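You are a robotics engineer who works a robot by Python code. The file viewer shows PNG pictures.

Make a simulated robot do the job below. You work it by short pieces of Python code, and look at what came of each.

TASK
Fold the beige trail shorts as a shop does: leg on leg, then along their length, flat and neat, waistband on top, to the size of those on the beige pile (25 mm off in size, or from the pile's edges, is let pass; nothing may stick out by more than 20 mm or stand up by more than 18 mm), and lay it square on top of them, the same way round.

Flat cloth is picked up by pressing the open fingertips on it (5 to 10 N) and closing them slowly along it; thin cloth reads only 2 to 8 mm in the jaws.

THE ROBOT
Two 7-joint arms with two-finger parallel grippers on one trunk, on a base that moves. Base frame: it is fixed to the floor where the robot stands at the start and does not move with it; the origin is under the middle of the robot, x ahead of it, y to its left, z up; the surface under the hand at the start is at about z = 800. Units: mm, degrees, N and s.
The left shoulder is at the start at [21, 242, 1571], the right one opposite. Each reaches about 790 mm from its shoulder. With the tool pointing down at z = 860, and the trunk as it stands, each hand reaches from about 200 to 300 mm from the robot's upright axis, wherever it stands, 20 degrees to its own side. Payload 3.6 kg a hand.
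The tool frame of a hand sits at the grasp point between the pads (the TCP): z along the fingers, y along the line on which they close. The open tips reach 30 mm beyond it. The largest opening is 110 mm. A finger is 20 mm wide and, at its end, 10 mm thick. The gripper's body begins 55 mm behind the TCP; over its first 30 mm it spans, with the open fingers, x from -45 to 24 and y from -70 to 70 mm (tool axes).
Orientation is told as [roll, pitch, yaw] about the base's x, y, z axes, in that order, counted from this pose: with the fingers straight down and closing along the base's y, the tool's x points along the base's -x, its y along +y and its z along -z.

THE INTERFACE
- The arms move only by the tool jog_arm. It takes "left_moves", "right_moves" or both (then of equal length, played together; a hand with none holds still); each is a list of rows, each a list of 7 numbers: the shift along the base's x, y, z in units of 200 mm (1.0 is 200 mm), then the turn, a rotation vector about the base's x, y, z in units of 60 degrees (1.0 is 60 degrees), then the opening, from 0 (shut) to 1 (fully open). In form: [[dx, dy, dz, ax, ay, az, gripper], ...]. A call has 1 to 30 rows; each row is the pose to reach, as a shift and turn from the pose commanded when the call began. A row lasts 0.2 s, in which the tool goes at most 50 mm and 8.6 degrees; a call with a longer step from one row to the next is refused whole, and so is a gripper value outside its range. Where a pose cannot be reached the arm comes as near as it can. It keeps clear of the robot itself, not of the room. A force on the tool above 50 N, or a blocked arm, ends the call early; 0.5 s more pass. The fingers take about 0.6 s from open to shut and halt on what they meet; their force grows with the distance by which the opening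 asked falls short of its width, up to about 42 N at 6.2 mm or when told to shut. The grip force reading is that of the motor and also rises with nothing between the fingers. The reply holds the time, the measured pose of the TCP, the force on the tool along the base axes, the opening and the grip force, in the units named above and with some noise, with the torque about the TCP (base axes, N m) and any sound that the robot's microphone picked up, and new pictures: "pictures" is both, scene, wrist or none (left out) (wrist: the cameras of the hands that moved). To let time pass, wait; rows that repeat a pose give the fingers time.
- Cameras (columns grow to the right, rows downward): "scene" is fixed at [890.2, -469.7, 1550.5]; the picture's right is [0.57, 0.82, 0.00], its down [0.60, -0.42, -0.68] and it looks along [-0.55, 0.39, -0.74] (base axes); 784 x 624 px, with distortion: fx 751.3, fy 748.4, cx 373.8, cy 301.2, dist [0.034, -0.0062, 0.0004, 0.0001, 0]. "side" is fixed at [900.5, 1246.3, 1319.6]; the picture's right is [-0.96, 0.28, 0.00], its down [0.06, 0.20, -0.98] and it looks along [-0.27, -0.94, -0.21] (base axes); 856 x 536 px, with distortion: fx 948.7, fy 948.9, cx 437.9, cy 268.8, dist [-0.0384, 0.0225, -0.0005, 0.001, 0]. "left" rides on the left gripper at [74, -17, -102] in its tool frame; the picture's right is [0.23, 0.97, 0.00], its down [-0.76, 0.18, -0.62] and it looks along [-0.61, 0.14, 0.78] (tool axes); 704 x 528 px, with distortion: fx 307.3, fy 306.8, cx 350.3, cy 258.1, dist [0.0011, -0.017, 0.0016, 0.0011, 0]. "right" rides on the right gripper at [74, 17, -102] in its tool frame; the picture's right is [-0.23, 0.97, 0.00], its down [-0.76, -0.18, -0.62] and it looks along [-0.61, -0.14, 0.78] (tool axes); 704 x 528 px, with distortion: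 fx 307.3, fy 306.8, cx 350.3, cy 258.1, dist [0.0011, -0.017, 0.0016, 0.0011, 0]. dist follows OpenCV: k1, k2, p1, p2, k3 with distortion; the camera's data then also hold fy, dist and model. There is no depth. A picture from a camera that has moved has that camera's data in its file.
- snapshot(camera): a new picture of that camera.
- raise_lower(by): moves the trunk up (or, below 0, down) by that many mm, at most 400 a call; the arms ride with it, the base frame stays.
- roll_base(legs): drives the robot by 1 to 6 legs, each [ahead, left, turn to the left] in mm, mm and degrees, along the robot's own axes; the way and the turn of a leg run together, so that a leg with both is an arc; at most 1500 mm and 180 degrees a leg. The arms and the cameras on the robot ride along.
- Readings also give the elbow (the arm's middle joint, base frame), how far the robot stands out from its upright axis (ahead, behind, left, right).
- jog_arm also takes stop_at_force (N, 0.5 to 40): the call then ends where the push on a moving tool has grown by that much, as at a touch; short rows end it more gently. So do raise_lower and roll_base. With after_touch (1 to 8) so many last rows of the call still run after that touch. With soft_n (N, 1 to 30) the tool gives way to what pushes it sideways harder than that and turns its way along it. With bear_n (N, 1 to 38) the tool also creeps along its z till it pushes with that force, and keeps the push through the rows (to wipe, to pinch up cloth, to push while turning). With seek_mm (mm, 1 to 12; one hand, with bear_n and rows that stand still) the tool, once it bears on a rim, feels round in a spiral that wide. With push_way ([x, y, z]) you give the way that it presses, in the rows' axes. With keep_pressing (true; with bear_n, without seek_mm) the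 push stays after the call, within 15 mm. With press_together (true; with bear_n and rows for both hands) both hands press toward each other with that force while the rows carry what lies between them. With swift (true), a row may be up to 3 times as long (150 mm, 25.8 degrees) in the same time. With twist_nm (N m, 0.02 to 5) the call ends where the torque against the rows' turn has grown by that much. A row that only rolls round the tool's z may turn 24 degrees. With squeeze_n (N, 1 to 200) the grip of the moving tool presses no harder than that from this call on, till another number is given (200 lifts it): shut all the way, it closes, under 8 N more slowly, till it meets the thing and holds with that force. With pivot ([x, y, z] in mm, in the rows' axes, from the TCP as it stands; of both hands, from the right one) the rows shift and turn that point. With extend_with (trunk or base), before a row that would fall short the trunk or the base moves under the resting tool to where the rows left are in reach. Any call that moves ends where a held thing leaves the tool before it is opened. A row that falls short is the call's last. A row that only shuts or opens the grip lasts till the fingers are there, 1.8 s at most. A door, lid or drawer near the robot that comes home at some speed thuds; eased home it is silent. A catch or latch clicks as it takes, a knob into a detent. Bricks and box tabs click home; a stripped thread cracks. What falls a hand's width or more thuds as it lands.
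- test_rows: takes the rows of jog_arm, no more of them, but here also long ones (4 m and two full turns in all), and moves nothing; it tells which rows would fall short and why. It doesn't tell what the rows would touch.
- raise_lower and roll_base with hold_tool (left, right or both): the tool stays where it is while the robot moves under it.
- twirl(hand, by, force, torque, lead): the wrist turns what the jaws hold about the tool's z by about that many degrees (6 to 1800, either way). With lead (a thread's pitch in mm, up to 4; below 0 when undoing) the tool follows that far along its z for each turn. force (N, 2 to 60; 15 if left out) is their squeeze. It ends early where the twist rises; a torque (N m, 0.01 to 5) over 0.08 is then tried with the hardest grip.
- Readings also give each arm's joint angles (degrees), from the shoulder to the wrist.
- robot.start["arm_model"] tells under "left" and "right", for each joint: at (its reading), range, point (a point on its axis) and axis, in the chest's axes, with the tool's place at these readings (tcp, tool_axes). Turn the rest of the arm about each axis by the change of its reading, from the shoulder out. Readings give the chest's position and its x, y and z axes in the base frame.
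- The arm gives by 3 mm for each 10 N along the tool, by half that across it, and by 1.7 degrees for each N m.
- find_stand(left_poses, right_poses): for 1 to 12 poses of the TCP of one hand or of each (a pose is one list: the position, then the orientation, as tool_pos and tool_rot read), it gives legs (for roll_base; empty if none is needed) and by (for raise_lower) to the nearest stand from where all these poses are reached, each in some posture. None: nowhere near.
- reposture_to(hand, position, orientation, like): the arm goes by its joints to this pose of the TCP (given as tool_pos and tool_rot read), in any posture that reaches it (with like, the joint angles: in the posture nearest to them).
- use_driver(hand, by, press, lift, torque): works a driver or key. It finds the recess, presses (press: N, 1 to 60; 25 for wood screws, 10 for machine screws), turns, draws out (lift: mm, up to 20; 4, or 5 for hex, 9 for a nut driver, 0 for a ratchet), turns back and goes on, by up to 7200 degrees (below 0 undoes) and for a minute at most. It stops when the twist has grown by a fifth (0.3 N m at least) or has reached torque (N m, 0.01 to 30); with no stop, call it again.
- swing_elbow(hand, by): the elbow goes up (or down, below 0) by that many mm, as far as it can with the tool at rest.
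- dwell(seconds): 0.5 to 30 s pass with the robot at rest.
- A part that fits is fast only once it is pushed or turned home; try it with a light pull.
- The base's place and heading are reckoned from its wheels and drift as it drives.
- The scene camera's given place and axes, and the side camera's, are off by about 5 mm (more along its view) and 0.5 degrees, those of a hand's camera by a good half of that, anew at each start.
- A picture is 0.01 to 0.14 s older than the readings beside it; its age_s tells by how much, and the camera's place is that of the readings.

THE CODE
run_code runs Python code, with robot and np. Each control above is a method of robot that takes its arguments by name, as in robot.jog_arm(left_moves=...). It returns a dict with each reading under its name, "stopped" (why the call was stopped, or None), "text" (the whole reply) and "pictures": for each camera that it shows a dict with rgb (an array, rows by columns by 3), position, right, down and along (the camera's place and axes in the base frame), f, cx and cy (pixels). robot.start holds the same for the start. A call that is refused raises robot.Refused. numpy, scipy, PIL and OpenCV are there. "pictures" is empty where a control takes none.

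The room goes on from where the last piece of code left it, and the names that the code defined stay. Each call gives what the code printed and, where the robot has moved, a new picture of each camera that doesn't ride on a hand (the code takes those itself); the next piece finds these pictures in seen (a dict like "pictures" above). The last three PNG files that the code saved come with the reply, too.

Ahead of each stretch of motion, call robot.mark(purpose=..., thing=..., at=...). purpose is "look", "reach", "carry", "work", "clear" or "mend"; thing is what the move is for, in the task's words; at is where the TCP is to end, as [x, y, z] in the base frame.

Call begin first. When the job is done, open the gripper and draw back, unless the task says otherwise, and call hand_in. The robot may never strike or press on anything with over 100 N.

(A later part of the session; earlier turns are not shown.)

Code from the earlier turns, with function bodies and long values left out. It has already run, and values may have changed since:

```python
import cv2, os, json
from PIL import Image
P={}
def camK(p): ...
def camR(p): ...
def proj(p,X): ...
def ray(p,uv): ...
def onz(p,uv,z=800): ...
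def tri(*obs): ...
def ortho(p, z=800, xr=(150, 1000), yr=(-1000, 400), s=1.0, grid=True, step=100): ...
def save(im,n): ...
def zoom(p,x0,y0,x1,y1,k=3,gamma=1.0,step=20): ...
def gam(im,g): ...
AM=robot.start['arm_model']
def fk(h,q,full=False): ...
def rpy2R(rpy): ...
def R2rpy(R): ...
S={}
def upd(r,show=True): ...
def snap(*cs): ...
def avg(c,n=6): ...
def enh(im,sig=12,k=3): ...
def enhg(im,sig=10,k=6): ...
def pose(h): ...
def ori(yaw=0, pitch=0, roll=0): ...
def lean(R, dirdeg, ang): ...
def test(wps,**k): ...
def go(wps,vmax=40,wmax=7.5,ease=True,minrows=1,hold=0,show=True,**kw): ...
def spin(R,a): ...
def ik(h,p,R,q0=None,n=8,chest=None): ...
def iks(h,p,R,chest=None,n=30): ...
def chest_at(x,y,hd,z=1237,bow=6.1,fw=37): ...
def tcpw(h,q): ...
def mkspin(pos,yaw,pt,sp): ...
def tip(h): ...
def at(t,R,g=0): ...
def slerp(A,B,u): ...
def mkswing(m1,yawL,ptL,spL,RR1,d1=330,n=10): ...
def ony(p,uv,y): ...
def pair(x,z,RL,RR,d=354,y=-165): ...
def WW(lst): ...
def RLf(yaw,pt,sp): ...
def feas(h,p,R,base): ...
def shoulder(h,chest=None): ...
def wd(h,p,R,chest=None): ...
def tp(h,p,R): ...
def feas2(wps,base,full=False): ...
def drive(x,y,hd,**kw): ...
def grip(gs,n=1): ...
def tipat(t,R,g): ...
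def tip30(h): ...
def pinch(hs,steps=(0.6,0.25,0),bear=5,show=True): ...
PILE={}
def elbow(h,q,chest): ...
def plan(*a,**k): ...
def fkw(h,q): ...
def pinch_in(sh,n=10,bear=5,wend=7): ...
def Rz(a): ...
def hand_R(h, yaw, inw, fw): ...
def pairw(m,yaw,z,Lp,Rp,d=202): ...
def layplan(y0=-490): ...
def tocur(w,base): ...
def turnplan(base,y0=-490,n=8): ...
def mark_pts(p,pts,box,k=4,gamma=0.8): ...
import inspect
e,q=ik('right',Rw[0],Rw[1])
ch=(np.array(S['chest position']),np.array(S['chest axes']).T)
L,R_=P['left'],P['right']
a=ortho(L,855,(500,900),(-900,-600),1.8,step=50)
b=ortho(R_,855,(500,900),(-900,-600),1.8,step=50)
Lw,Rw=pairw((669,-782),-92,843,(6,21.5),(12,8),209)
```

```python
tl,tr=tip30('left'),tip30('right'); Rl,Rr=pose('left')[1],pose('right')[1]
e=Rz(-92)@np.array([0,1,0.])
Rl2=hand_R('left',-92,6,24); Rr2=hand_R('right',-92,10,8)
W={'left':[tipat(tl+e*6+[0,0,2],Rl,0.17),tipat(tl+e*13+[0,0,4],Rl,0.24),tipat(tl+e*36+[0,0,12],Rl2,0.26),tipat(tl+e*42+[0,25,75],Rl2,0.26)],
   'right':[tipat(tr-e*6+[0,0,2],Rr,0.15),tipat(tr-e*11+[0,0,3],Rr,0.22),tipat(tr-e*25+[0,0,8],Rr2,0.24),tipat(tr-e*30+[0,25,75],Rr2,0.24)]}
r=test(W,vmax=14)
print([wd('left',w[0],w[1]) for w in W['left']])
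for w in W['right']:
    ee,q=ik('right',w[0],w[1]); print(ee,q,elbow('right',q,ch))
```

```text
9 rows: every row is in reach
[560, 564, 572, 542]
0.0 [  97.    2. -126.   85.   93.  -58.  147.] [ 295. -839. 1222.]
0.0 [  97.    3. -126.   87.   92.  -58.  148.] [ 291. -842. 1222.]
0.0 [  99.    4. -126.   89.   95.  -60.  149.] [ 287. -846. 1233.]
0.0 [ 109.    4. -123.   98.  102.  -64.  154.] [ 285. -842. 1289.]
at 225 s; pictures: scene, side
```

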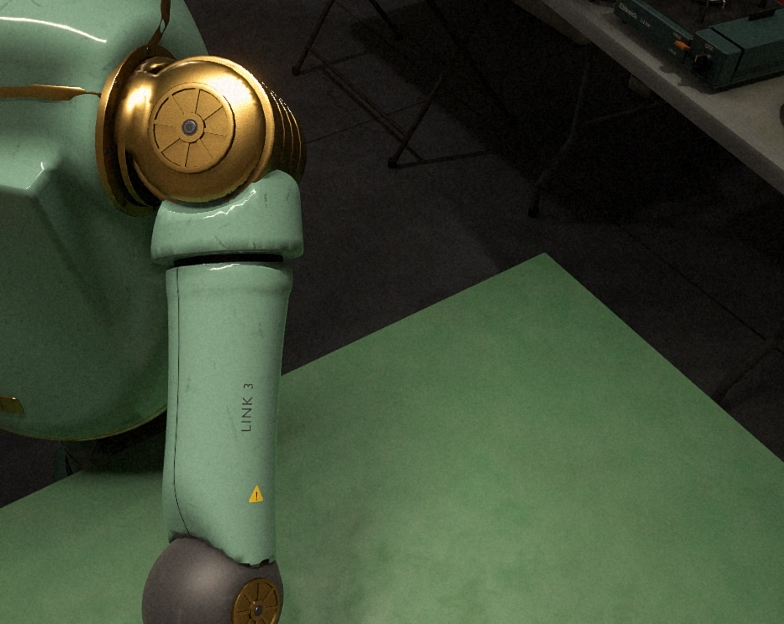

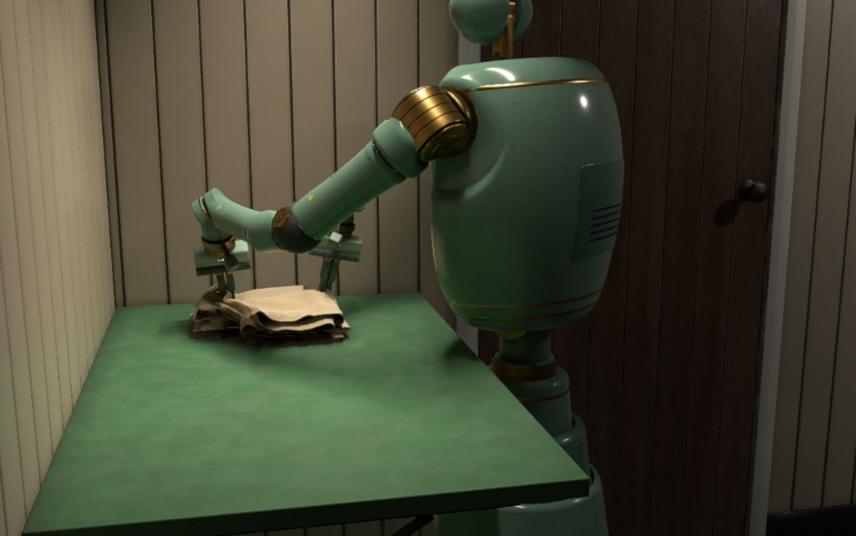

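```python
robot.mark(purpose='clear',thing='beige trail shorts',at=W['left'][-1][0].tolist())
grip({'left':0.13,'right':0.11})
go(W,vmax=14)
print(S['right_elbow'])
avg('side');snap('left','right')
save(mark_pts(P['side'],PILE,(170,250,380,370),5),'a.png')
save(P['left']['rgb'],'b.png');save(P['right']['rgb'],'c.png')
```

```text
stopped None t 227.6
left [818.3, -749.6, 945.8] [-6.0, -23.5, -92.0] F [0.9, 0.2, 0.3] w 29.4 g 0.1 q [56.7, 21.2, -26.1, 63.3, 84.3, -105.6, 5.4]
right [529.9, -748.2, 947.4] [10.1, -8.1, -91.8] F [0.6, -0.5, 0.1] w 25.5 g 0.2 q [108.1, 4.5, -122.6, 98.6, 101.1, -65.0, 154.0]
base [239.0, -405.3, -51.3] chest [265.8, -436.3, 1236.4]
[283.0, -844.0, 1283.9]
at 228 s; pictures: scene, side, a.png, b.png, c.png
```

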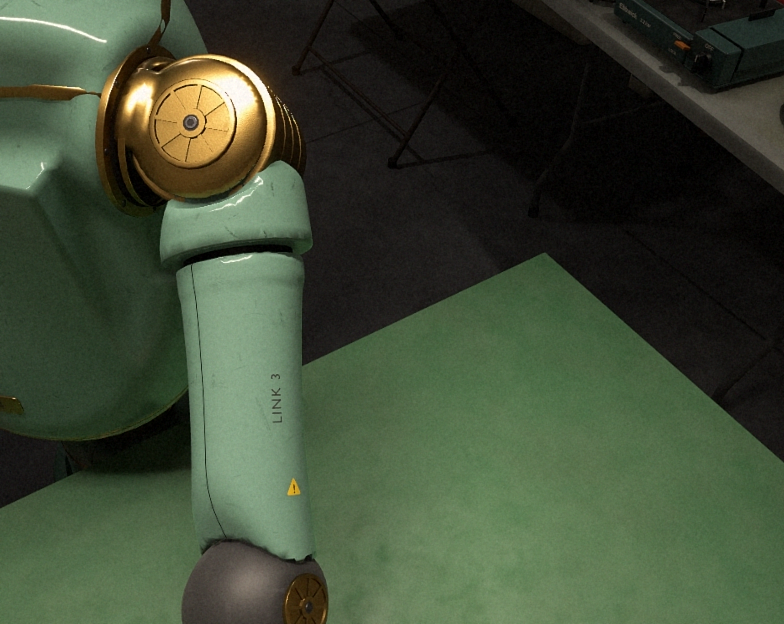

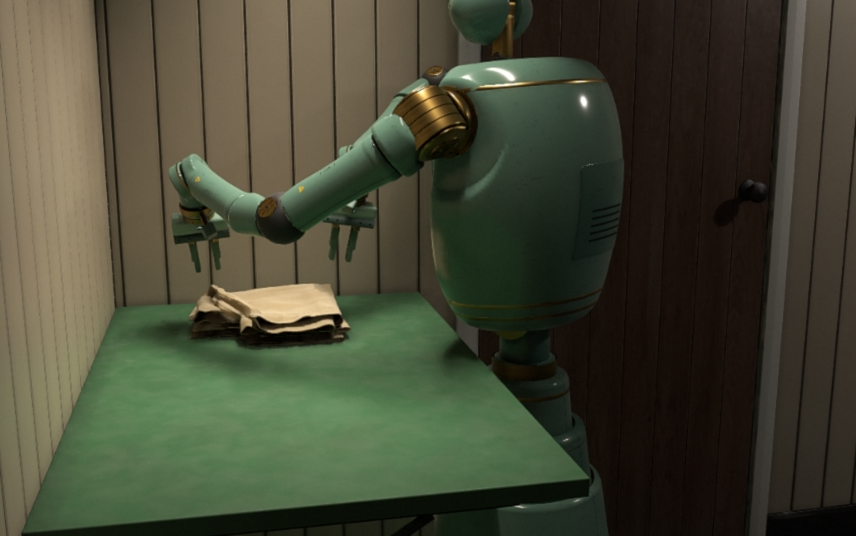

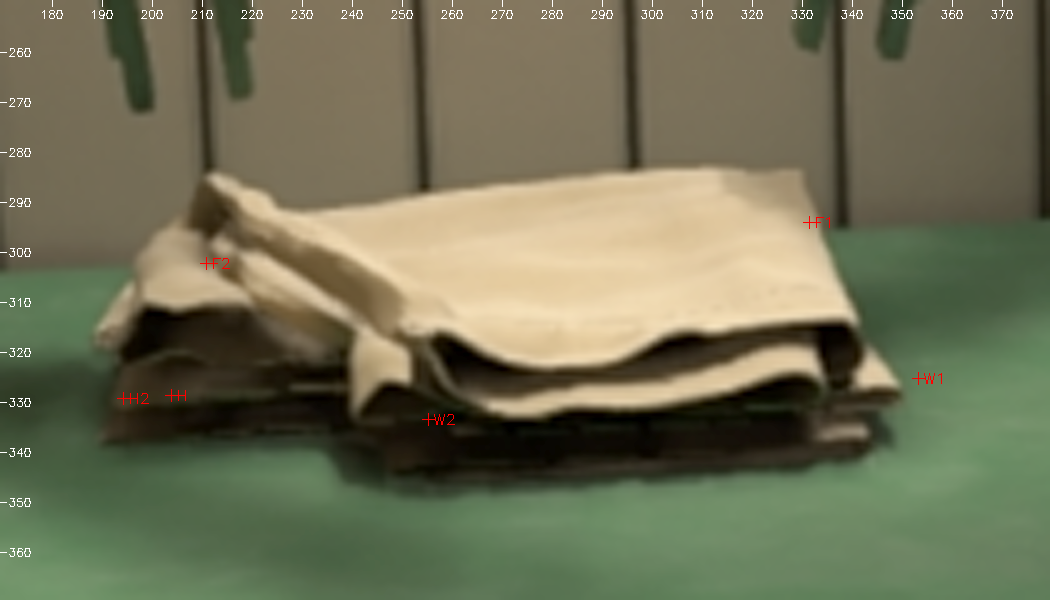

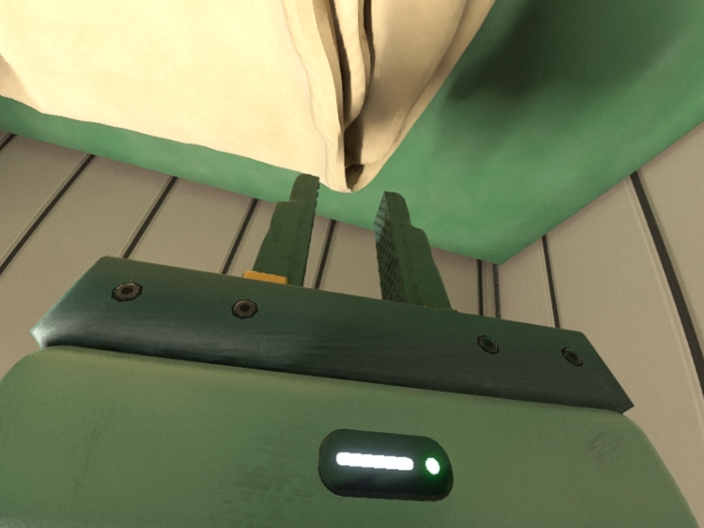

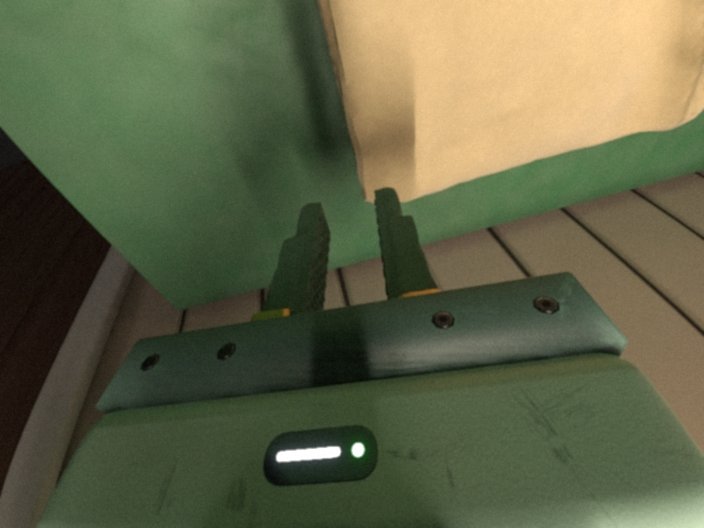

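```python
V0={'left':P['left'],'right':P['right'],'side':P['side']}
def ikpath(h,wl):
    q=None
    for w in wl:
        e,q=ik(h,w[0],w[1],q); print(h,np.round(w[0]),e,q,elbow(h,q,ch),wd(h,w[0],w[1]))
W={'left':[((815,-660,975),hand_R('left',-95,4,14),0.26),((800,-560,990),hand_R('left',-100,2,8),0.26)],
   'right':[((535,-660,975),hand_R('right',-82,8,6),0.24),((545,-570,990),hand_R('right',-70,4,4),0.24)]}
test(W)
ikpath('left',W['left']);ikpath('right',W['right'])
print(AM['left']['range'],AM['right']['range'])
```

```text
6 rows: every row is in reach
left [ 815 -660  975] 0.0 [  54.   36.  -33.   83.  102. -122.   22.] [ 731. -357. 1077.] 489
left [ 800 -560  990] 0.0 [  47.   54.  -34.  103.  114. -125.   27.] [ 748. -262. 1102.] 421
right [ 535 -660  975] 0.0 [ 111.   -4. -117.  102.  108.  -68.  154.] [ 316. -809. 1301.] 425
right [ 545 -570  990] 0.0 [ 111.  -15. -111.   96.  117.  -74.  148.] [ 353. -759. 1300.] 444
[[-66.0, 170.0], [-23.0, 147.0], [-147.0, 147.0], [2.0, 144.0], [-164.0, 164.0], [-164.0, 164.0], [-172.0, 172.0]] [[-66.0, 170.0], [-23.0, 147.0], [-147.0, 147.0], [2.0, 144.0], [-164.0, 164.0], [-164.0, 164.0], [-172.0, 172.0]]
at 228 s; pictures: scene, side
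```

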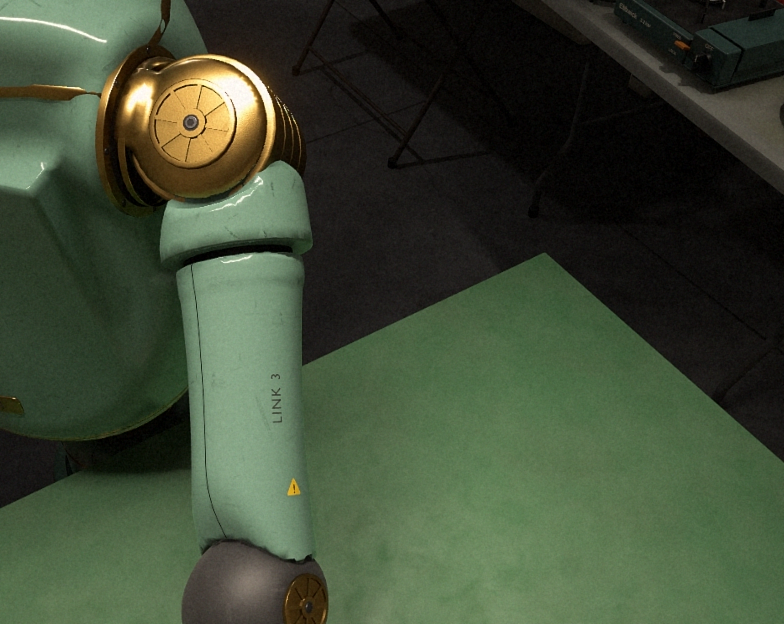

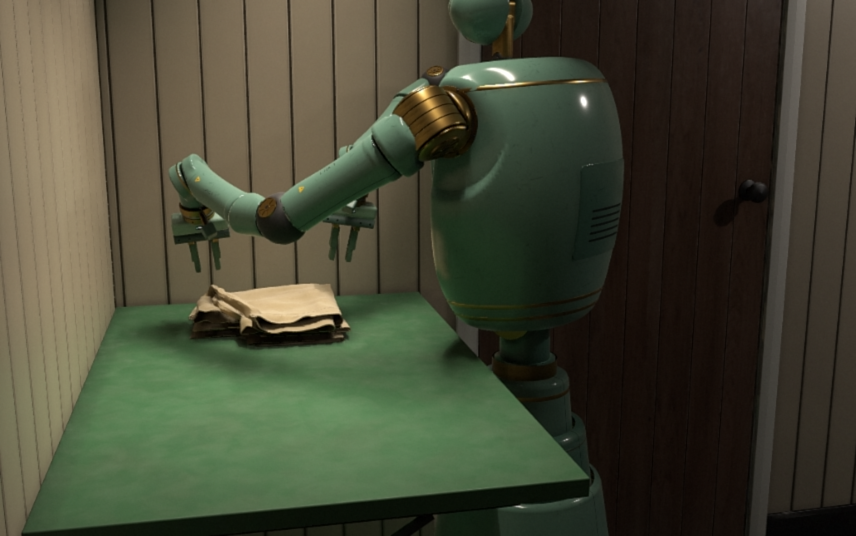

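```python
robot.mark(purpose='clear',thing='beige trail shorts',at=[800,-560,990])
go(W)
avg('side');avg('left',4);avg('right',4)
V1={k:P[k] for k in('left','right','side')}
save(P['left']['rgb'],'b.png');save(P['right']['rgb'],'c.png')
def orth2(p,z=840,xr=(500,900),yr=(-880,-480),s=1.6,pts=PILE):
    im=ortho(p,z,xr,yr,s,step=50)
    for nm,X in pts.items():
        u=(int((yr[1]-X[1])*s),int((xr[1]-X[0])*s)); cv2.drawMarker(im,u,(255,0,0),0,12,1); cv2.putText(im,nm,(u[0]+4,u[1]-4),0,0.45,(255,0,0),1)
    return im
save(np.hstack([orth2(P['left']),orth2(P['right'])]),'a.png')
```

```text
stopped None t 229.3
left [799.5, -560.4, 990.3] [-2.1, -8.1, -100.0] F [0.8, 0.0, 0.2] w 29.4 g 0.1 q [44.3, 51.3, -28.6, 102.7, 115.1, -130.4, 29.4]
right [544.7, -570.1, 989.7] [4.1, -4.0, -70.2] F [0.1, 0.0, 0.4] w 25.5 g 0.1 q [111.3, -15.3, -111.6, 96.6, 117.4, -73.7, 148.2]
base [239.0, -405.3, -51.3] chest [265.5, -436.4, 1237.2]
at 229 s; pictures: scene, side, b.png, c.png, a.png
```

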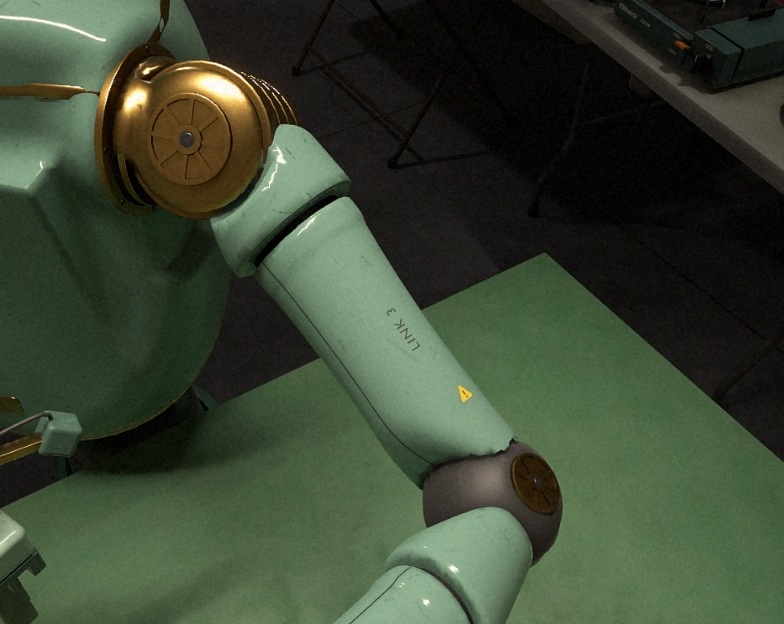

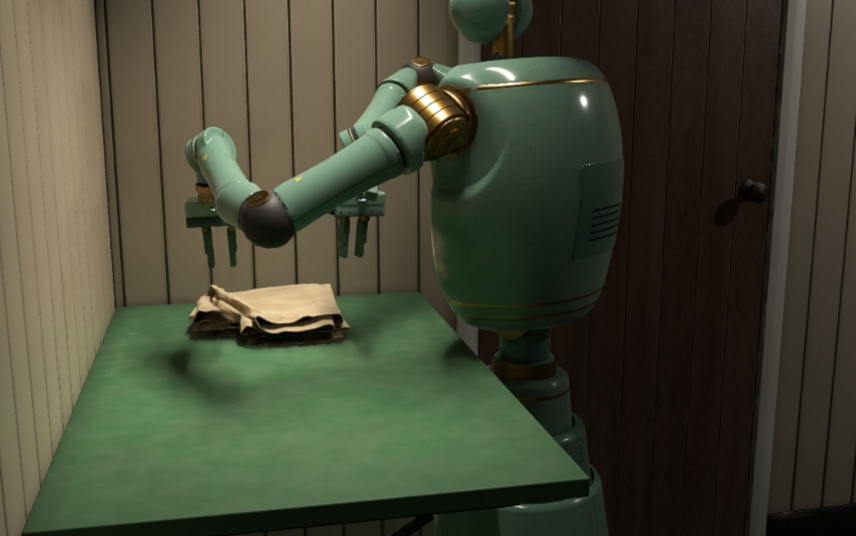

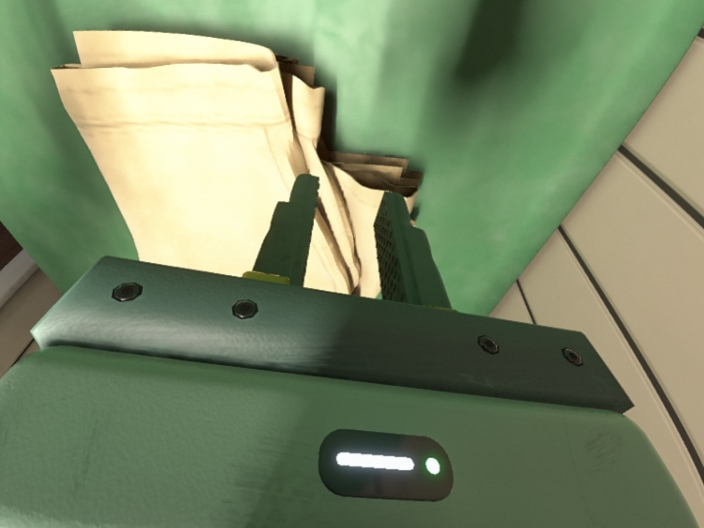

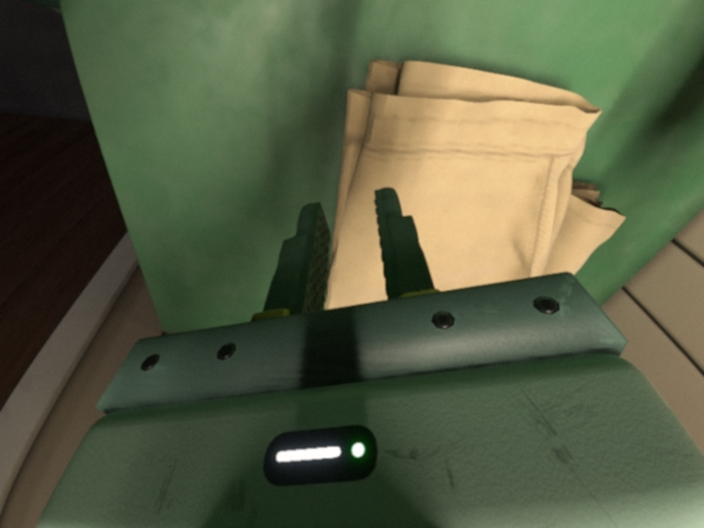

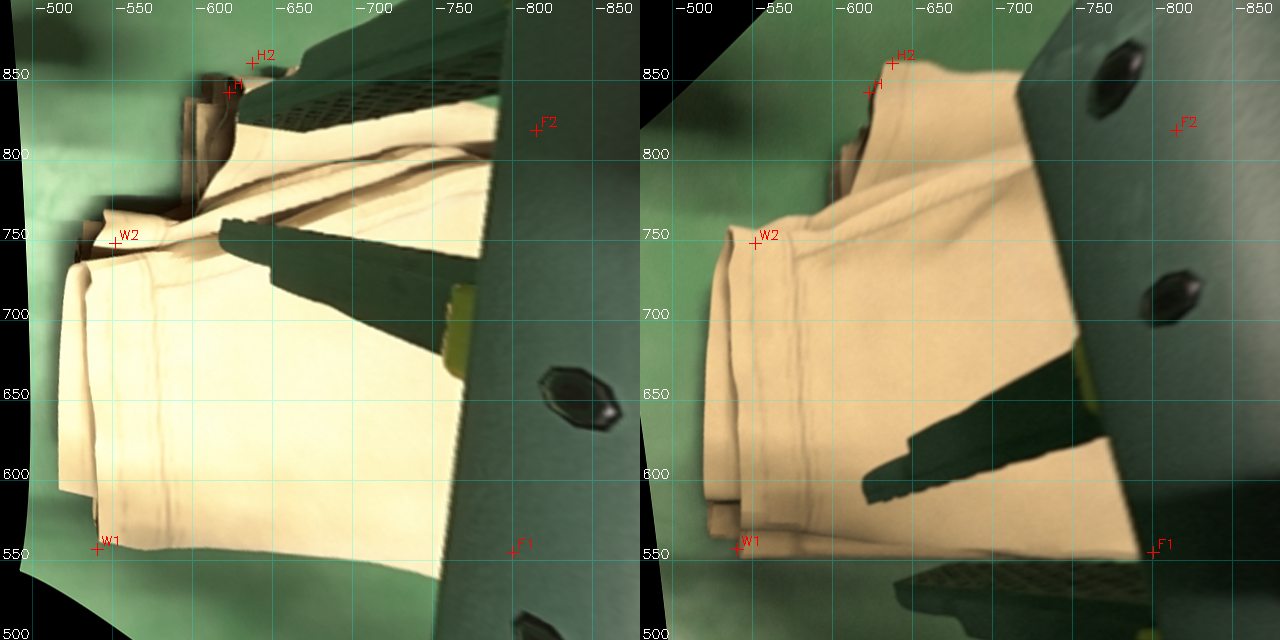

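```python
save(zoom(V1['right'],320,40,640,300,4,1.0,20),'a.png')
save(zoom(V1['left'],30,10,440,300,3,1.6,20),'b.png')
save(zoom(V1['side'],180,270,360,355,7,0.6,10),'c.png')
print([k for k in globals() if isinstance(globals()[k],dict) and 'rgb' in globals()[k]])
import os;print(os.listdir('.'))
```

```text
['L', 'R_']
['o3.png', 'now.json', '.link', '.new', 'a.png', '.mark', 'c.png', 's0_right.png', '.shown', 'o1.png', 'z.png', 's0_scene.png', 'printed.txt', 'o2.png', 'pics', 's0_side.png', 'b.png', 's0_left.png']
at 229 s; pictures: a.png, b.png, c.png
```

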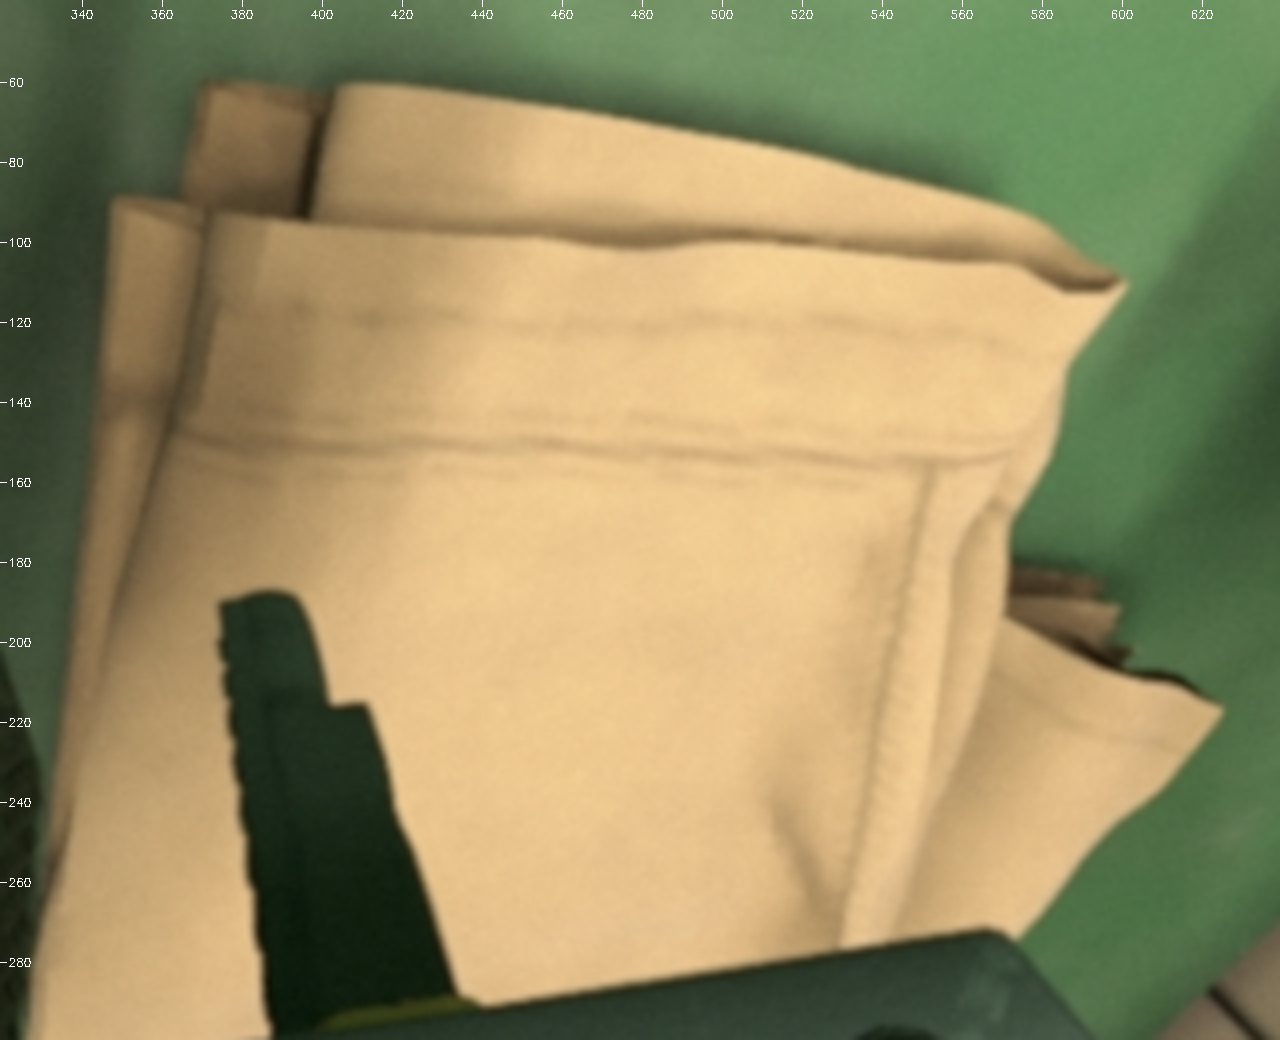

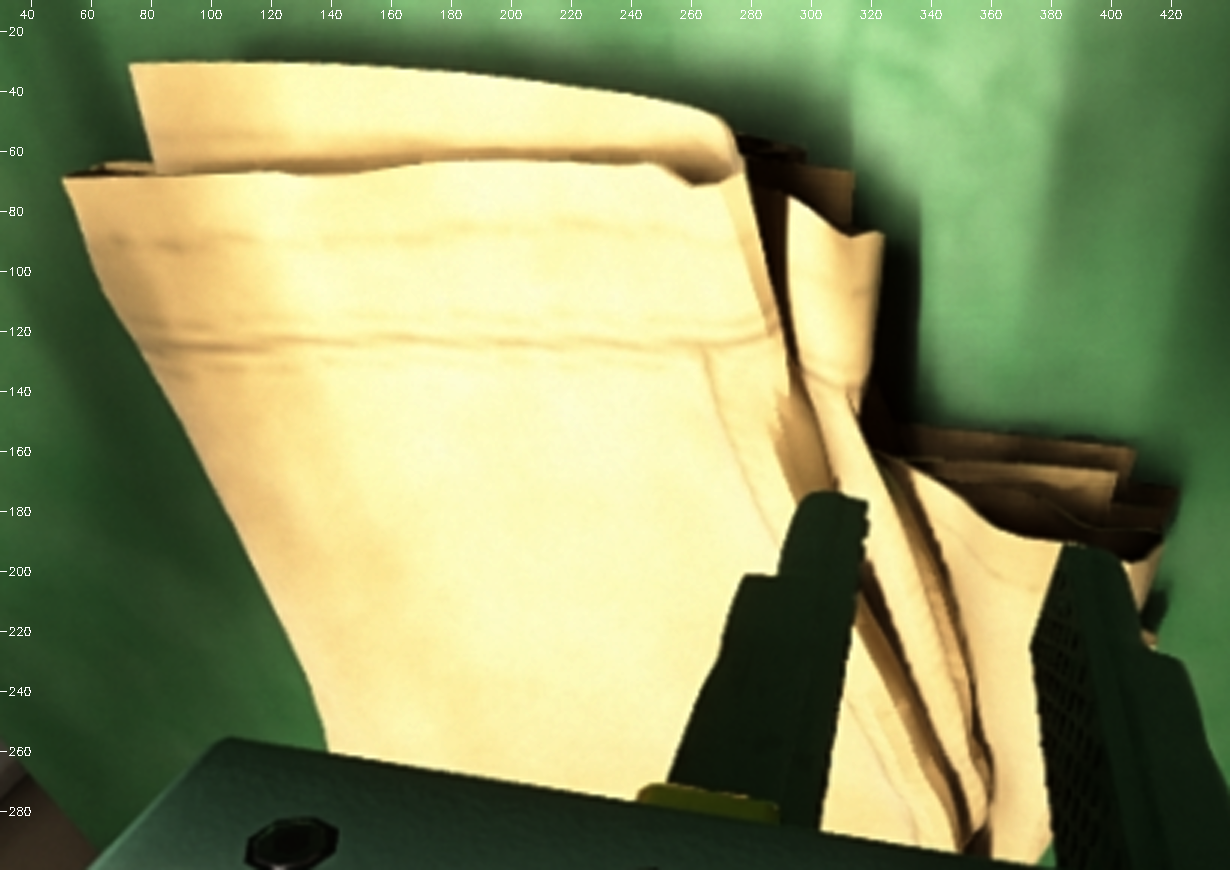

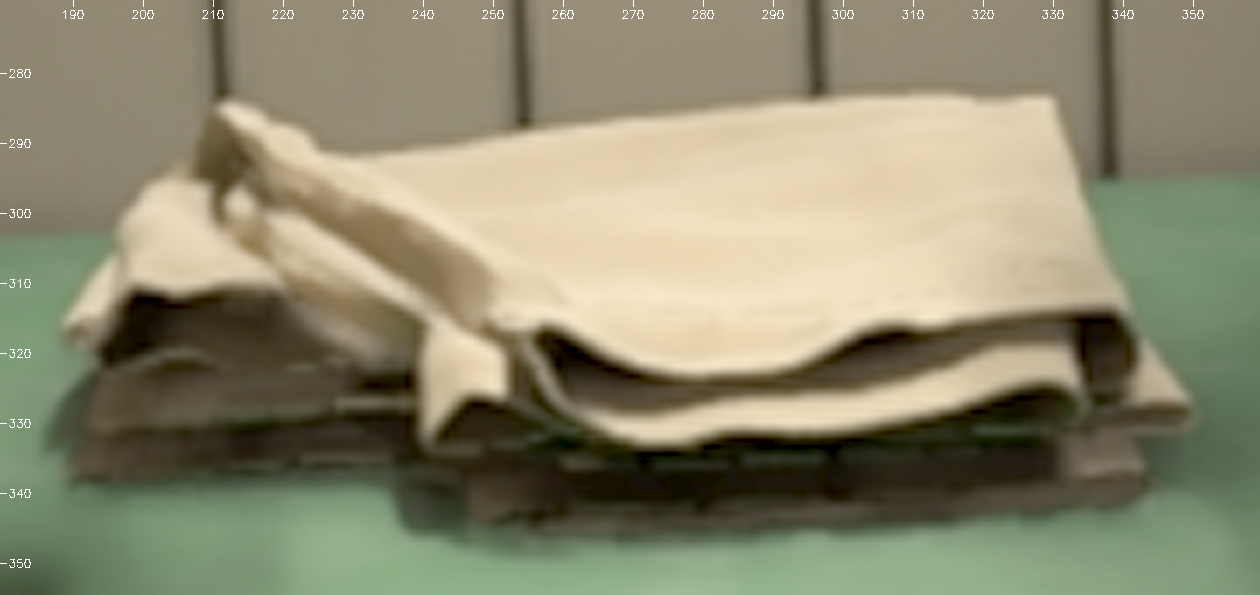

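```python
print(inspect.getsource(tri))
l,r,s=V1['left'],V1['right'],V1['side']
def T(nm,*a): print(nm,tri(*a))
T('A top centre',(r,(372,92)),(l,(51,69)));T('A+side',(r,(372,92)),(l,(51,69)),(s,(343,313)))
T('B inner centre',(r,(404,60)),(l,(73,31)))
T('C top side',(r,(601,111)),(l,(277,63)))
T('C2 bump',(r,(574,105)),(l,(249,64)))
T('seam',(r,(552,156)),(l,(265,124)))
T('W1',(r,(348,89)),(s,(352,328)))
T('E',(r,(371,60)),(s,(346,337)))
T('hem pile a',(r,(595,184)),(l,(408,159)));T('hem pile b',(r,(599,191)),(l,(402,167)))
T('hem corner',(r,(625,216)),(s,(201,310)))
T('low waist corner',(l,(324,87)),(s,(243,332)));T('low waist bump',(l,(293,75)),(s,(254,325)))
T('fold side',(V0['left'],(350,191)),(s,(214,283)))
T('fold centre',(V0['right'],(365,202)),(s,(333,282)))
for nm,X in [('A',tri((r,(372,92)),(l,(51,69)))),('B',tri((r,(404,60)),(l,(73,31)))),('C',tri((r,(601,111)),(l,(277,63))))]:
    print(nm,proj(s,X[0] if isinstance(X,tuple) else X))
print(os.listdir('pics')[-30:],len(os.listdir('pics')))
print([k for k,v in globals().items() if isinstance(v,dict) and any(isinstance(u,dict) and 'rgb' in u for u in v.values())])
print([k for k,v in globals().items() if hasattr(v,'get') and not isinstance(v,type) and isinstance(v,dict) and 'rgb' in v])
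```

```text
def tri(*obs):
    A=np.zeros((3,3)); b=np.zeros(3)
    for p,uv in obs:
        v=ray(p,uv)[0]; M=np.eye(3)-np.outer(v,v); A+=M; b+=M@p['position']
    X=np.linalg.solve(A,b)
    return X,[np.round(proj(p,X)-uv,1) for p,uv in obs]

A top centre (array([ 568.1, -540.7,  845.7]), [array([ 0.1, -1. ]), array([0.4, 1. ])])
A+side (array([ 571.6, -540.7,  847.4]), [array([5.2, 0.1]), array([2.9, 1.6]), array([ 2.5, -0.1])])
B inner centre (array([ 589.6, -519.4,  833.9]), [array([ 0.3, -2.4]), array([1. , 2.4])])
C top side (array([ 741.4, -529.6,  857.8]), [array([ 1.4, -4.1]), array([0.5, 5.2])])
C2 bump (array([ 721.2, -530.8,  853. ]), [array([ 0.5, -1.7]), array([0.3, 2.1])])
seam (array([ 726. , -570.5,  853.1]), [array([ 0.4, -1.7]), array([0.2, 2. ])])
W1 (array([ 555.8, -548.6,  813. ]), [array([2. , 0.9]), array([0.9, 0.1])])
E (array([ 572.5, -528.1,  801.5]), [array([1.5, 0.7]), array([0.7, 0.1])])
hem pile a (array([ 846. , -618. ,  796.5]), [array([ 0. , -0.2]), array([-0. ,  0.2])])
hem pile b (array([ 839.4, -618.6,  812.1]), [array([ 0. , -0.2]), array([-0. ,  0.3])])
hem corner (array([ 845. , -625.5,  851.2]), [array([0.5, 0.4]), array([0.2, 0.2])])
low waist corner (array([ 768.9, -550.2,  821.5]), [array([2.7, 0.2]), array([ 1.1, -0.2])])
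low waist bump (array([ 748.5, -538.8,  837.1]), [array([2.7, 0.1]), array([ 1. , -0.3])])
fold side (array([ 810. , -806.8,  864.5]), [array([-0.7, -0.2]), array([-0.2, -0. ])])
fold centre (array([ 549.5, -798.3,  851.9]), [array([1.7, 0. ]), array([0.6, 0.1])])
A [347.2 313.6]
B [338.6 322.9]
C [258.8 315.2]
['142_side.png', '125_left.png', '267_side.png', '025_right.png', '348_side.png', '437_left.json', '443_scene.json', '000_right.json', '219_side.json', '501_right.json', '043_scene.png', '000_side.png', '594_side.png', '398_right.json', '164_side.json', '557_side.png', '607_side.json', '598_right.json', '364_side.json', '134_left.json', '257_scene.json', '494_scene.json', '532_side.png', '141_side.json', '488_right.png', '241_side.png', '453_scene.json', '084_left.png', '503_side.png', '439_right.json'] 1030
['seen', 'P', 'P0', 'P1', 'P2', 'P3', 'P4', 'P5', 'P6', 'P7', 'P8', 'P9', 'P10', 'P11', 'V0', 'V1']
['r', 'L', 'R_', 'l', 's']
at 229 s; pictures: none, as the robot has not moved
```

```python
for k in ['P%d'%i for i in range(12)]:
    d=globals()[k]; print(k,{c:np.round(d[c]['position']).tolist() for c in d if c in('left','right')})
import json,glob
for f in sorted(glob.glob('pics/*_left.json')+glob.glob('pics/*_right.json')):
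    j=json.load(open(f)); 
    if j['position'][1]<-430: print(f,np.round(j['position']),np.round(j['along'],2))
s0=dict(s); s0['rgb']=np.mean([np.array(Image.open(f).convert('RGB')).astype(float) for f in sorted(glob.glob('pics/*_side.png'))[:8]],0).astype(np.uint8)
save(np.vstack([zoom(s0,180,270,360,355,6,0.6,10),zoom(s,180,270,360,355,6,0.6,10)]),'c.png')
```

```text
P0 {'left': [274.0, 11.0, 1251.0], 'right': [285.0, -293.0, 1197.0]}
P1 {'left': [452.0, -147.0, 1251.0], 'right': [463.0, -451.0, 1197.0]}
P2 {'left': [718.0, -73.0, 1381.0], 'right': [351.0, -482.0, 1382.0]}
P3 {'left': [718.0, -73.0, 1048.0], 'right': [351.0, -482.0, 1047.0]}
P4 {'left': [589.0, -2.0, 1441.0], 'right': [351.0, -482.0, 1046.0]}
P5 {'left': [524.0, 83.0, 926.0], 'right': [403.0, -414.0, 942.0]}
P6 {'left': [915.0, 48.0, 1177.0], 'right': [403.0, -414.0, 942.0]}
P7 {'left': [885.0, -152.0, 1161.0], 'right': [403.0, -414.0, 942.0]}
P8 {'left': [887.0, -445.0, 1007.0], 'right': [512.0, -376.0, 987.0]}
P9 {'left': [899.0, -336.0, 1136.0], 'right': [516.0, -320.0, 1033.0]}
P10 {'left': [855.0, 120.0, 1123.0], 'right': [564.0, -171.0, 1061.0]}
P11 {'left': [612.0, 52.0, 1017.0], 'right': [606.0, -159.0, 1017.0]}
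pics/013_right.json [ 463. -451. 1197.] [ 0.6 -0.1 -0.8]
pics/023_right.json [ 463. -451. 1197.] [ 0.6 -0.1 -0.8]
pics/024_right.json [ 463. -451. 1197.] [ 0.6 -0.1 -0.8]
pics/025_right.json [ 463. -451. 1197.] [ 0.6 -0.1 -0.8]
pics/026_right.json [ 463. -451. 1197.] [ 0.6 -0.1 -0.8]
pics/027_right.json [ 463. -451. 1197.] [ 0.6 -0.1 -0.8]
pics/028_right.json [ 463. -451. 1197.] [ 0.6 -0.1 -0.8]
pics/088_right.json [ 351. -482. 1382.] [ 0.9 -0.1 -0.3]
pics/089_right.json [ 351. -482. 1382.] [ 0.9 -0.1 -0.3]
pics/090_right.json [ 351. -482. 1382.] [ 0.9 -0.1 -0.3]
pics/091_right.json [ 351. -482. 1382.] [ 0.9 -0.1 -0.3]
pics/092_right.json [ 351. -482. 1382.] [ 0.9 -0.1 -0.3]
pics/093_right.json [ 351. -482. 1382.] [ 0.9 -0.1 -0.3]
pics/101_right.json [ 351. -482. 1047.] [ 0.9 -0.1 -0.3]
pics/102_right.json [ 351. -482. 1047.] [ 0.9 -0.1 -0.3]
pics/103_right.json [ 351. -482. 1047.] [ 0.9 -0.1 -0.3]
pics/104_right.json [ 351. -482. 1047.] [ 0.9 -0.1 -0.3]
pics/105_right.json [ 351. -482. 1047.] [ 0.9 -0.1 -0.3]
pics/106_right.json [ 351. -482. 1047.] [ 0.9 -0.1 -0.3]
pics/130_right.json [ 351. -482. 1046.] [ 0.9 -0.1 -0.3]
pics/131_right.json [ 351. -482. 1046.] [ 0.9 -0.1 -0.3]
pics/132_right.json [ 351. -482. 1046.] [ 0.9 -0.1 -0.3]
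pics/157_right.json [ 351. -482. 1046.] [ 0.9 -0.1 -0.3]
pics/158_right.json [ 351. -482. 1046.] [ 0.9 -0.1 -0.3]
pics/159_right.json [ 351. -482. 1046.] [ 0.9 -0.1 -0.3]
pics/160_right.json [ 351. -482. 1046.] [ 0.9 -0.1 -0.3]
pics/161_right.json [ 351. -482. 1046.] [ 0.9 -0.1 -0.3]
pics/162_right.json [ 351. -482. 1046.] [ 0.9 -0.1 -0.3]
pics/176_right.json [ 533. -533.  995.] [0.4 0.7 0.5]
pics/181_right.json [ 533. -533.  995.] [0.4 0.7 0.5]
pics/186_right.json [ 533. -533.  995.] [0.4 0.7 0.5]
pics/189_right.json [ 533. -533.  995.] [0.4 0.7 0.5]
pics/192_right.json [ 533. -533.  995.] [0.4 0.7 0.5]
pics/195_right.json [ 533. -533.  995.] [0.4 0.7 0.5]
pics/198_right.json [ 533. -533.  995.] [0.4 0.7 0.5]
pics/205_right.json [ 596. -487. 1036.] [0.1 0.8 0.6]
pics/208_right.json [ 596. -487. 1036.] [0.1 0.8 0.6]
pics/211_right.json [ 596. -487. 1036.] [0.1 0.8 0.6]
pics/214_right.json [ 596. -487. 1036.] [0.1 0.8 0.6]
pics/217_right.json [ 596. -487. 1036.] [0.1 0.8 0.6]
pics/394_left.json [ 887. -445. 1007.] [-0.3 -0.2 -0.9]
pics/395_left.json [ 887. -445. 1007.] [-0.3 -0.2 -0.9]
pics/396_left.json [ 887. -445. 1007.] [-0.3 -0.2 -0.9]
pics/397_left.json [ 887. -445. 1007.] [-0.3 -0.2 -0.9]
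pics/406_left.json [ 890. -444.  959.] [-0.3 -0.2 -0.9]
pics/560_left.json [ 796. -556. 1058.] [-0.1 -0.8 -0.6]
pics/561_right.json [ 567. -570. 1078.] [ 0.  -0.7 -0.7]
pics/568_left.json [ 774. -645.  980.] [ 0.  -0.8 -0.5]
pics/569_right.json [ 556. -663. 1003.] [-0.  -0.7 -0.7]
pics/575_left.json [ 774. -645.  980.] [ 0.  -0.8 -0.5]
pics/576_right.json [ 556. -663. 1003.] [-0.  -0.7 -0.7]
pics/586_left.json [ 774. -667.  960.] [ 0.  -0.9 -0.5]
pics/587_right.json [ 557. -686.  985.] [-0.  -0.7 -0.7]
pics/597_left.json [ 774. -666.  939.] [ 0.  -0.9 -0.5]
pics/598_right.json [ 556. -686.  964.] [-0.  -0.7 -0.7]
pics/610_left.json [ 815. -639. 1010.] [ 0.  -0.9 -0.5]
pics/611_right.json [ 531. -660. 1039.] [-0.  -0.7 -0.7]
pics/622_left.json [ 801. -470. 1081.] [-0.  -0.7 -0.7]
pics/623_left.json [ 801. -470. 1081.] [-0.  -0.7 -0.7]
pics/624_left.json [ 801. -470. 1081.] [-0.  -0.7 -0.7]
pics/625_left.json [ 801. -470. 1081.] [-0.  -0.7 -0.7]
pics/626_right.json [ 526. -490. 1087.] [ 0.1 -0.7 -0.8]
pics/627_right.json [ 526. -490. 1087.] [ 0.1 -0.7 -0.8]
pics/628_right.json [ 526. -490. 1087.] [ 0.1 -0.7 -0.8]
pics/629_right.json [ 526. -490. 1087.] [ 0.1 -0.7 -0.8]
at 229 s; pictures: c.png
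```

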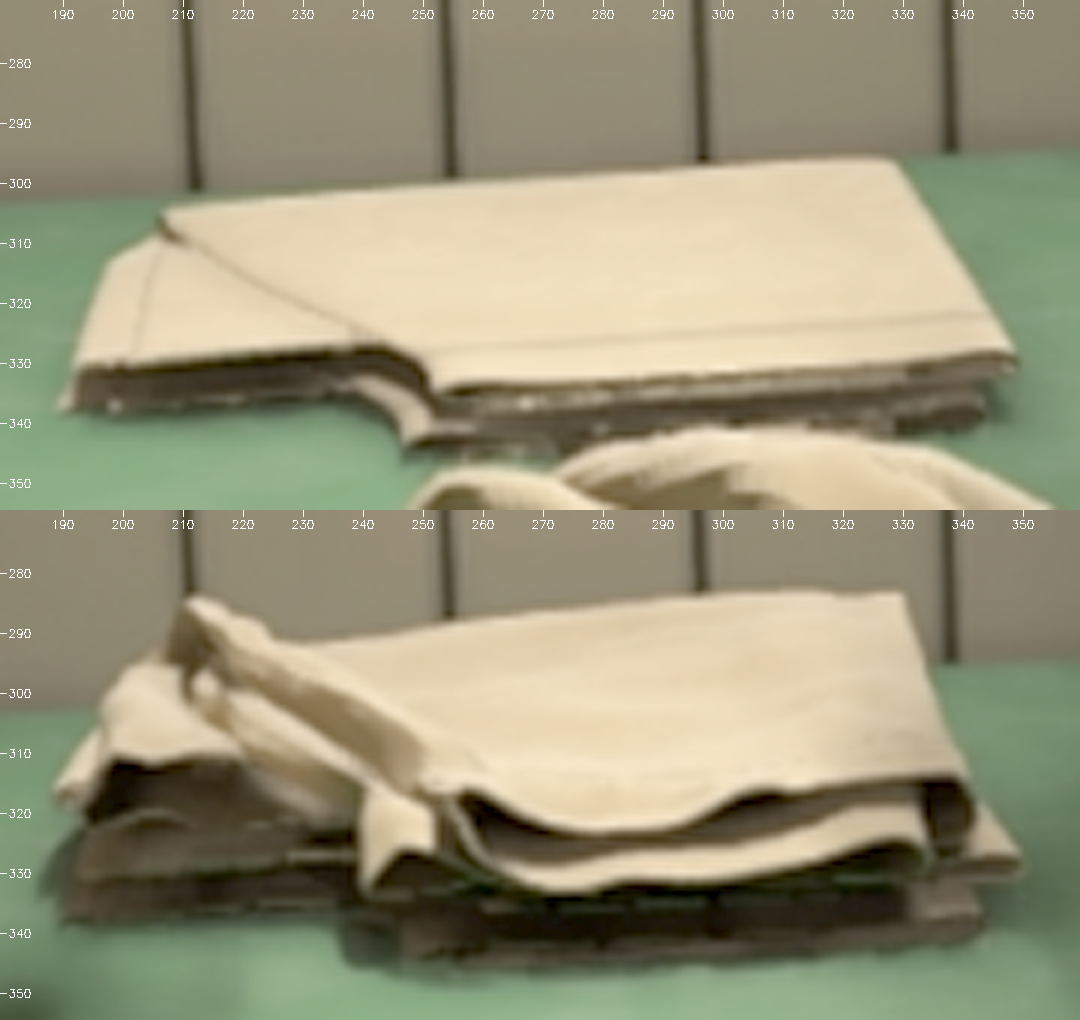

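```python
fs=sorted(glob.glob('pics/*_scene.png')); print([f[5:8] for f in fs])
sel=[f for f in fs if 300<int(f[5:8])<545]
ims=[]
for f in sel:
    im=np.array(Image.open(f).convert('RGB').resize((261,208))); im=im.copy(); cv2.putText(im,f[5:8],(4,16),0,0.6,(255,255,0),2); ims.append(im)
while len(ims)%6: ims.append(np.zeros_like(ims[0]))
save(np.vstack([np.hstack(ims[i:i+6]) for i in range(0,len(ims),6)]),'a.png')
```

```text
['000', '001', '002', '010', '011', '014', '016', '029', '030', '031', '032', '033', '034', '041', '042', '043', '044', '045', '046', '047', '048', '049', '050', '051', '052', '077', '080', '107', '108', '109', '110', '111', '112', '113', '119', '123', '127', '136', '147', '148', '149', '150', '151', '152', '153', '154', '155', '156', '164', '174', '177', '183', '185', '188', '191', '194', '197', '200', '204', '206', '207', '210', '213', '216', '219', '222', '224', '227', '229', '230', '232', '236', '241', '244', '248', '255', '256', '257', '258', '267', '306', '321', '330', '332', '336', '349', '350', '351', '352', '353', '354', '359', '364', '378', '379', '380', '381', '382', '383', '385', '390', '402', '408', '414', '415', '416', '417', '418', '432', '433', '434', '441', '442', '443', '444', '453', '454', '455', '459', '471', '472', '473', '477', '478', '480', '491', '492', '493', '494', '495', '503', '508', '513', '520', '527', '533', '541', '544', '548', '565', '573', '578', '588', '599', '601', '612', '614', '630']
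at 229 s; pictures: none, as the robot has not moved
```

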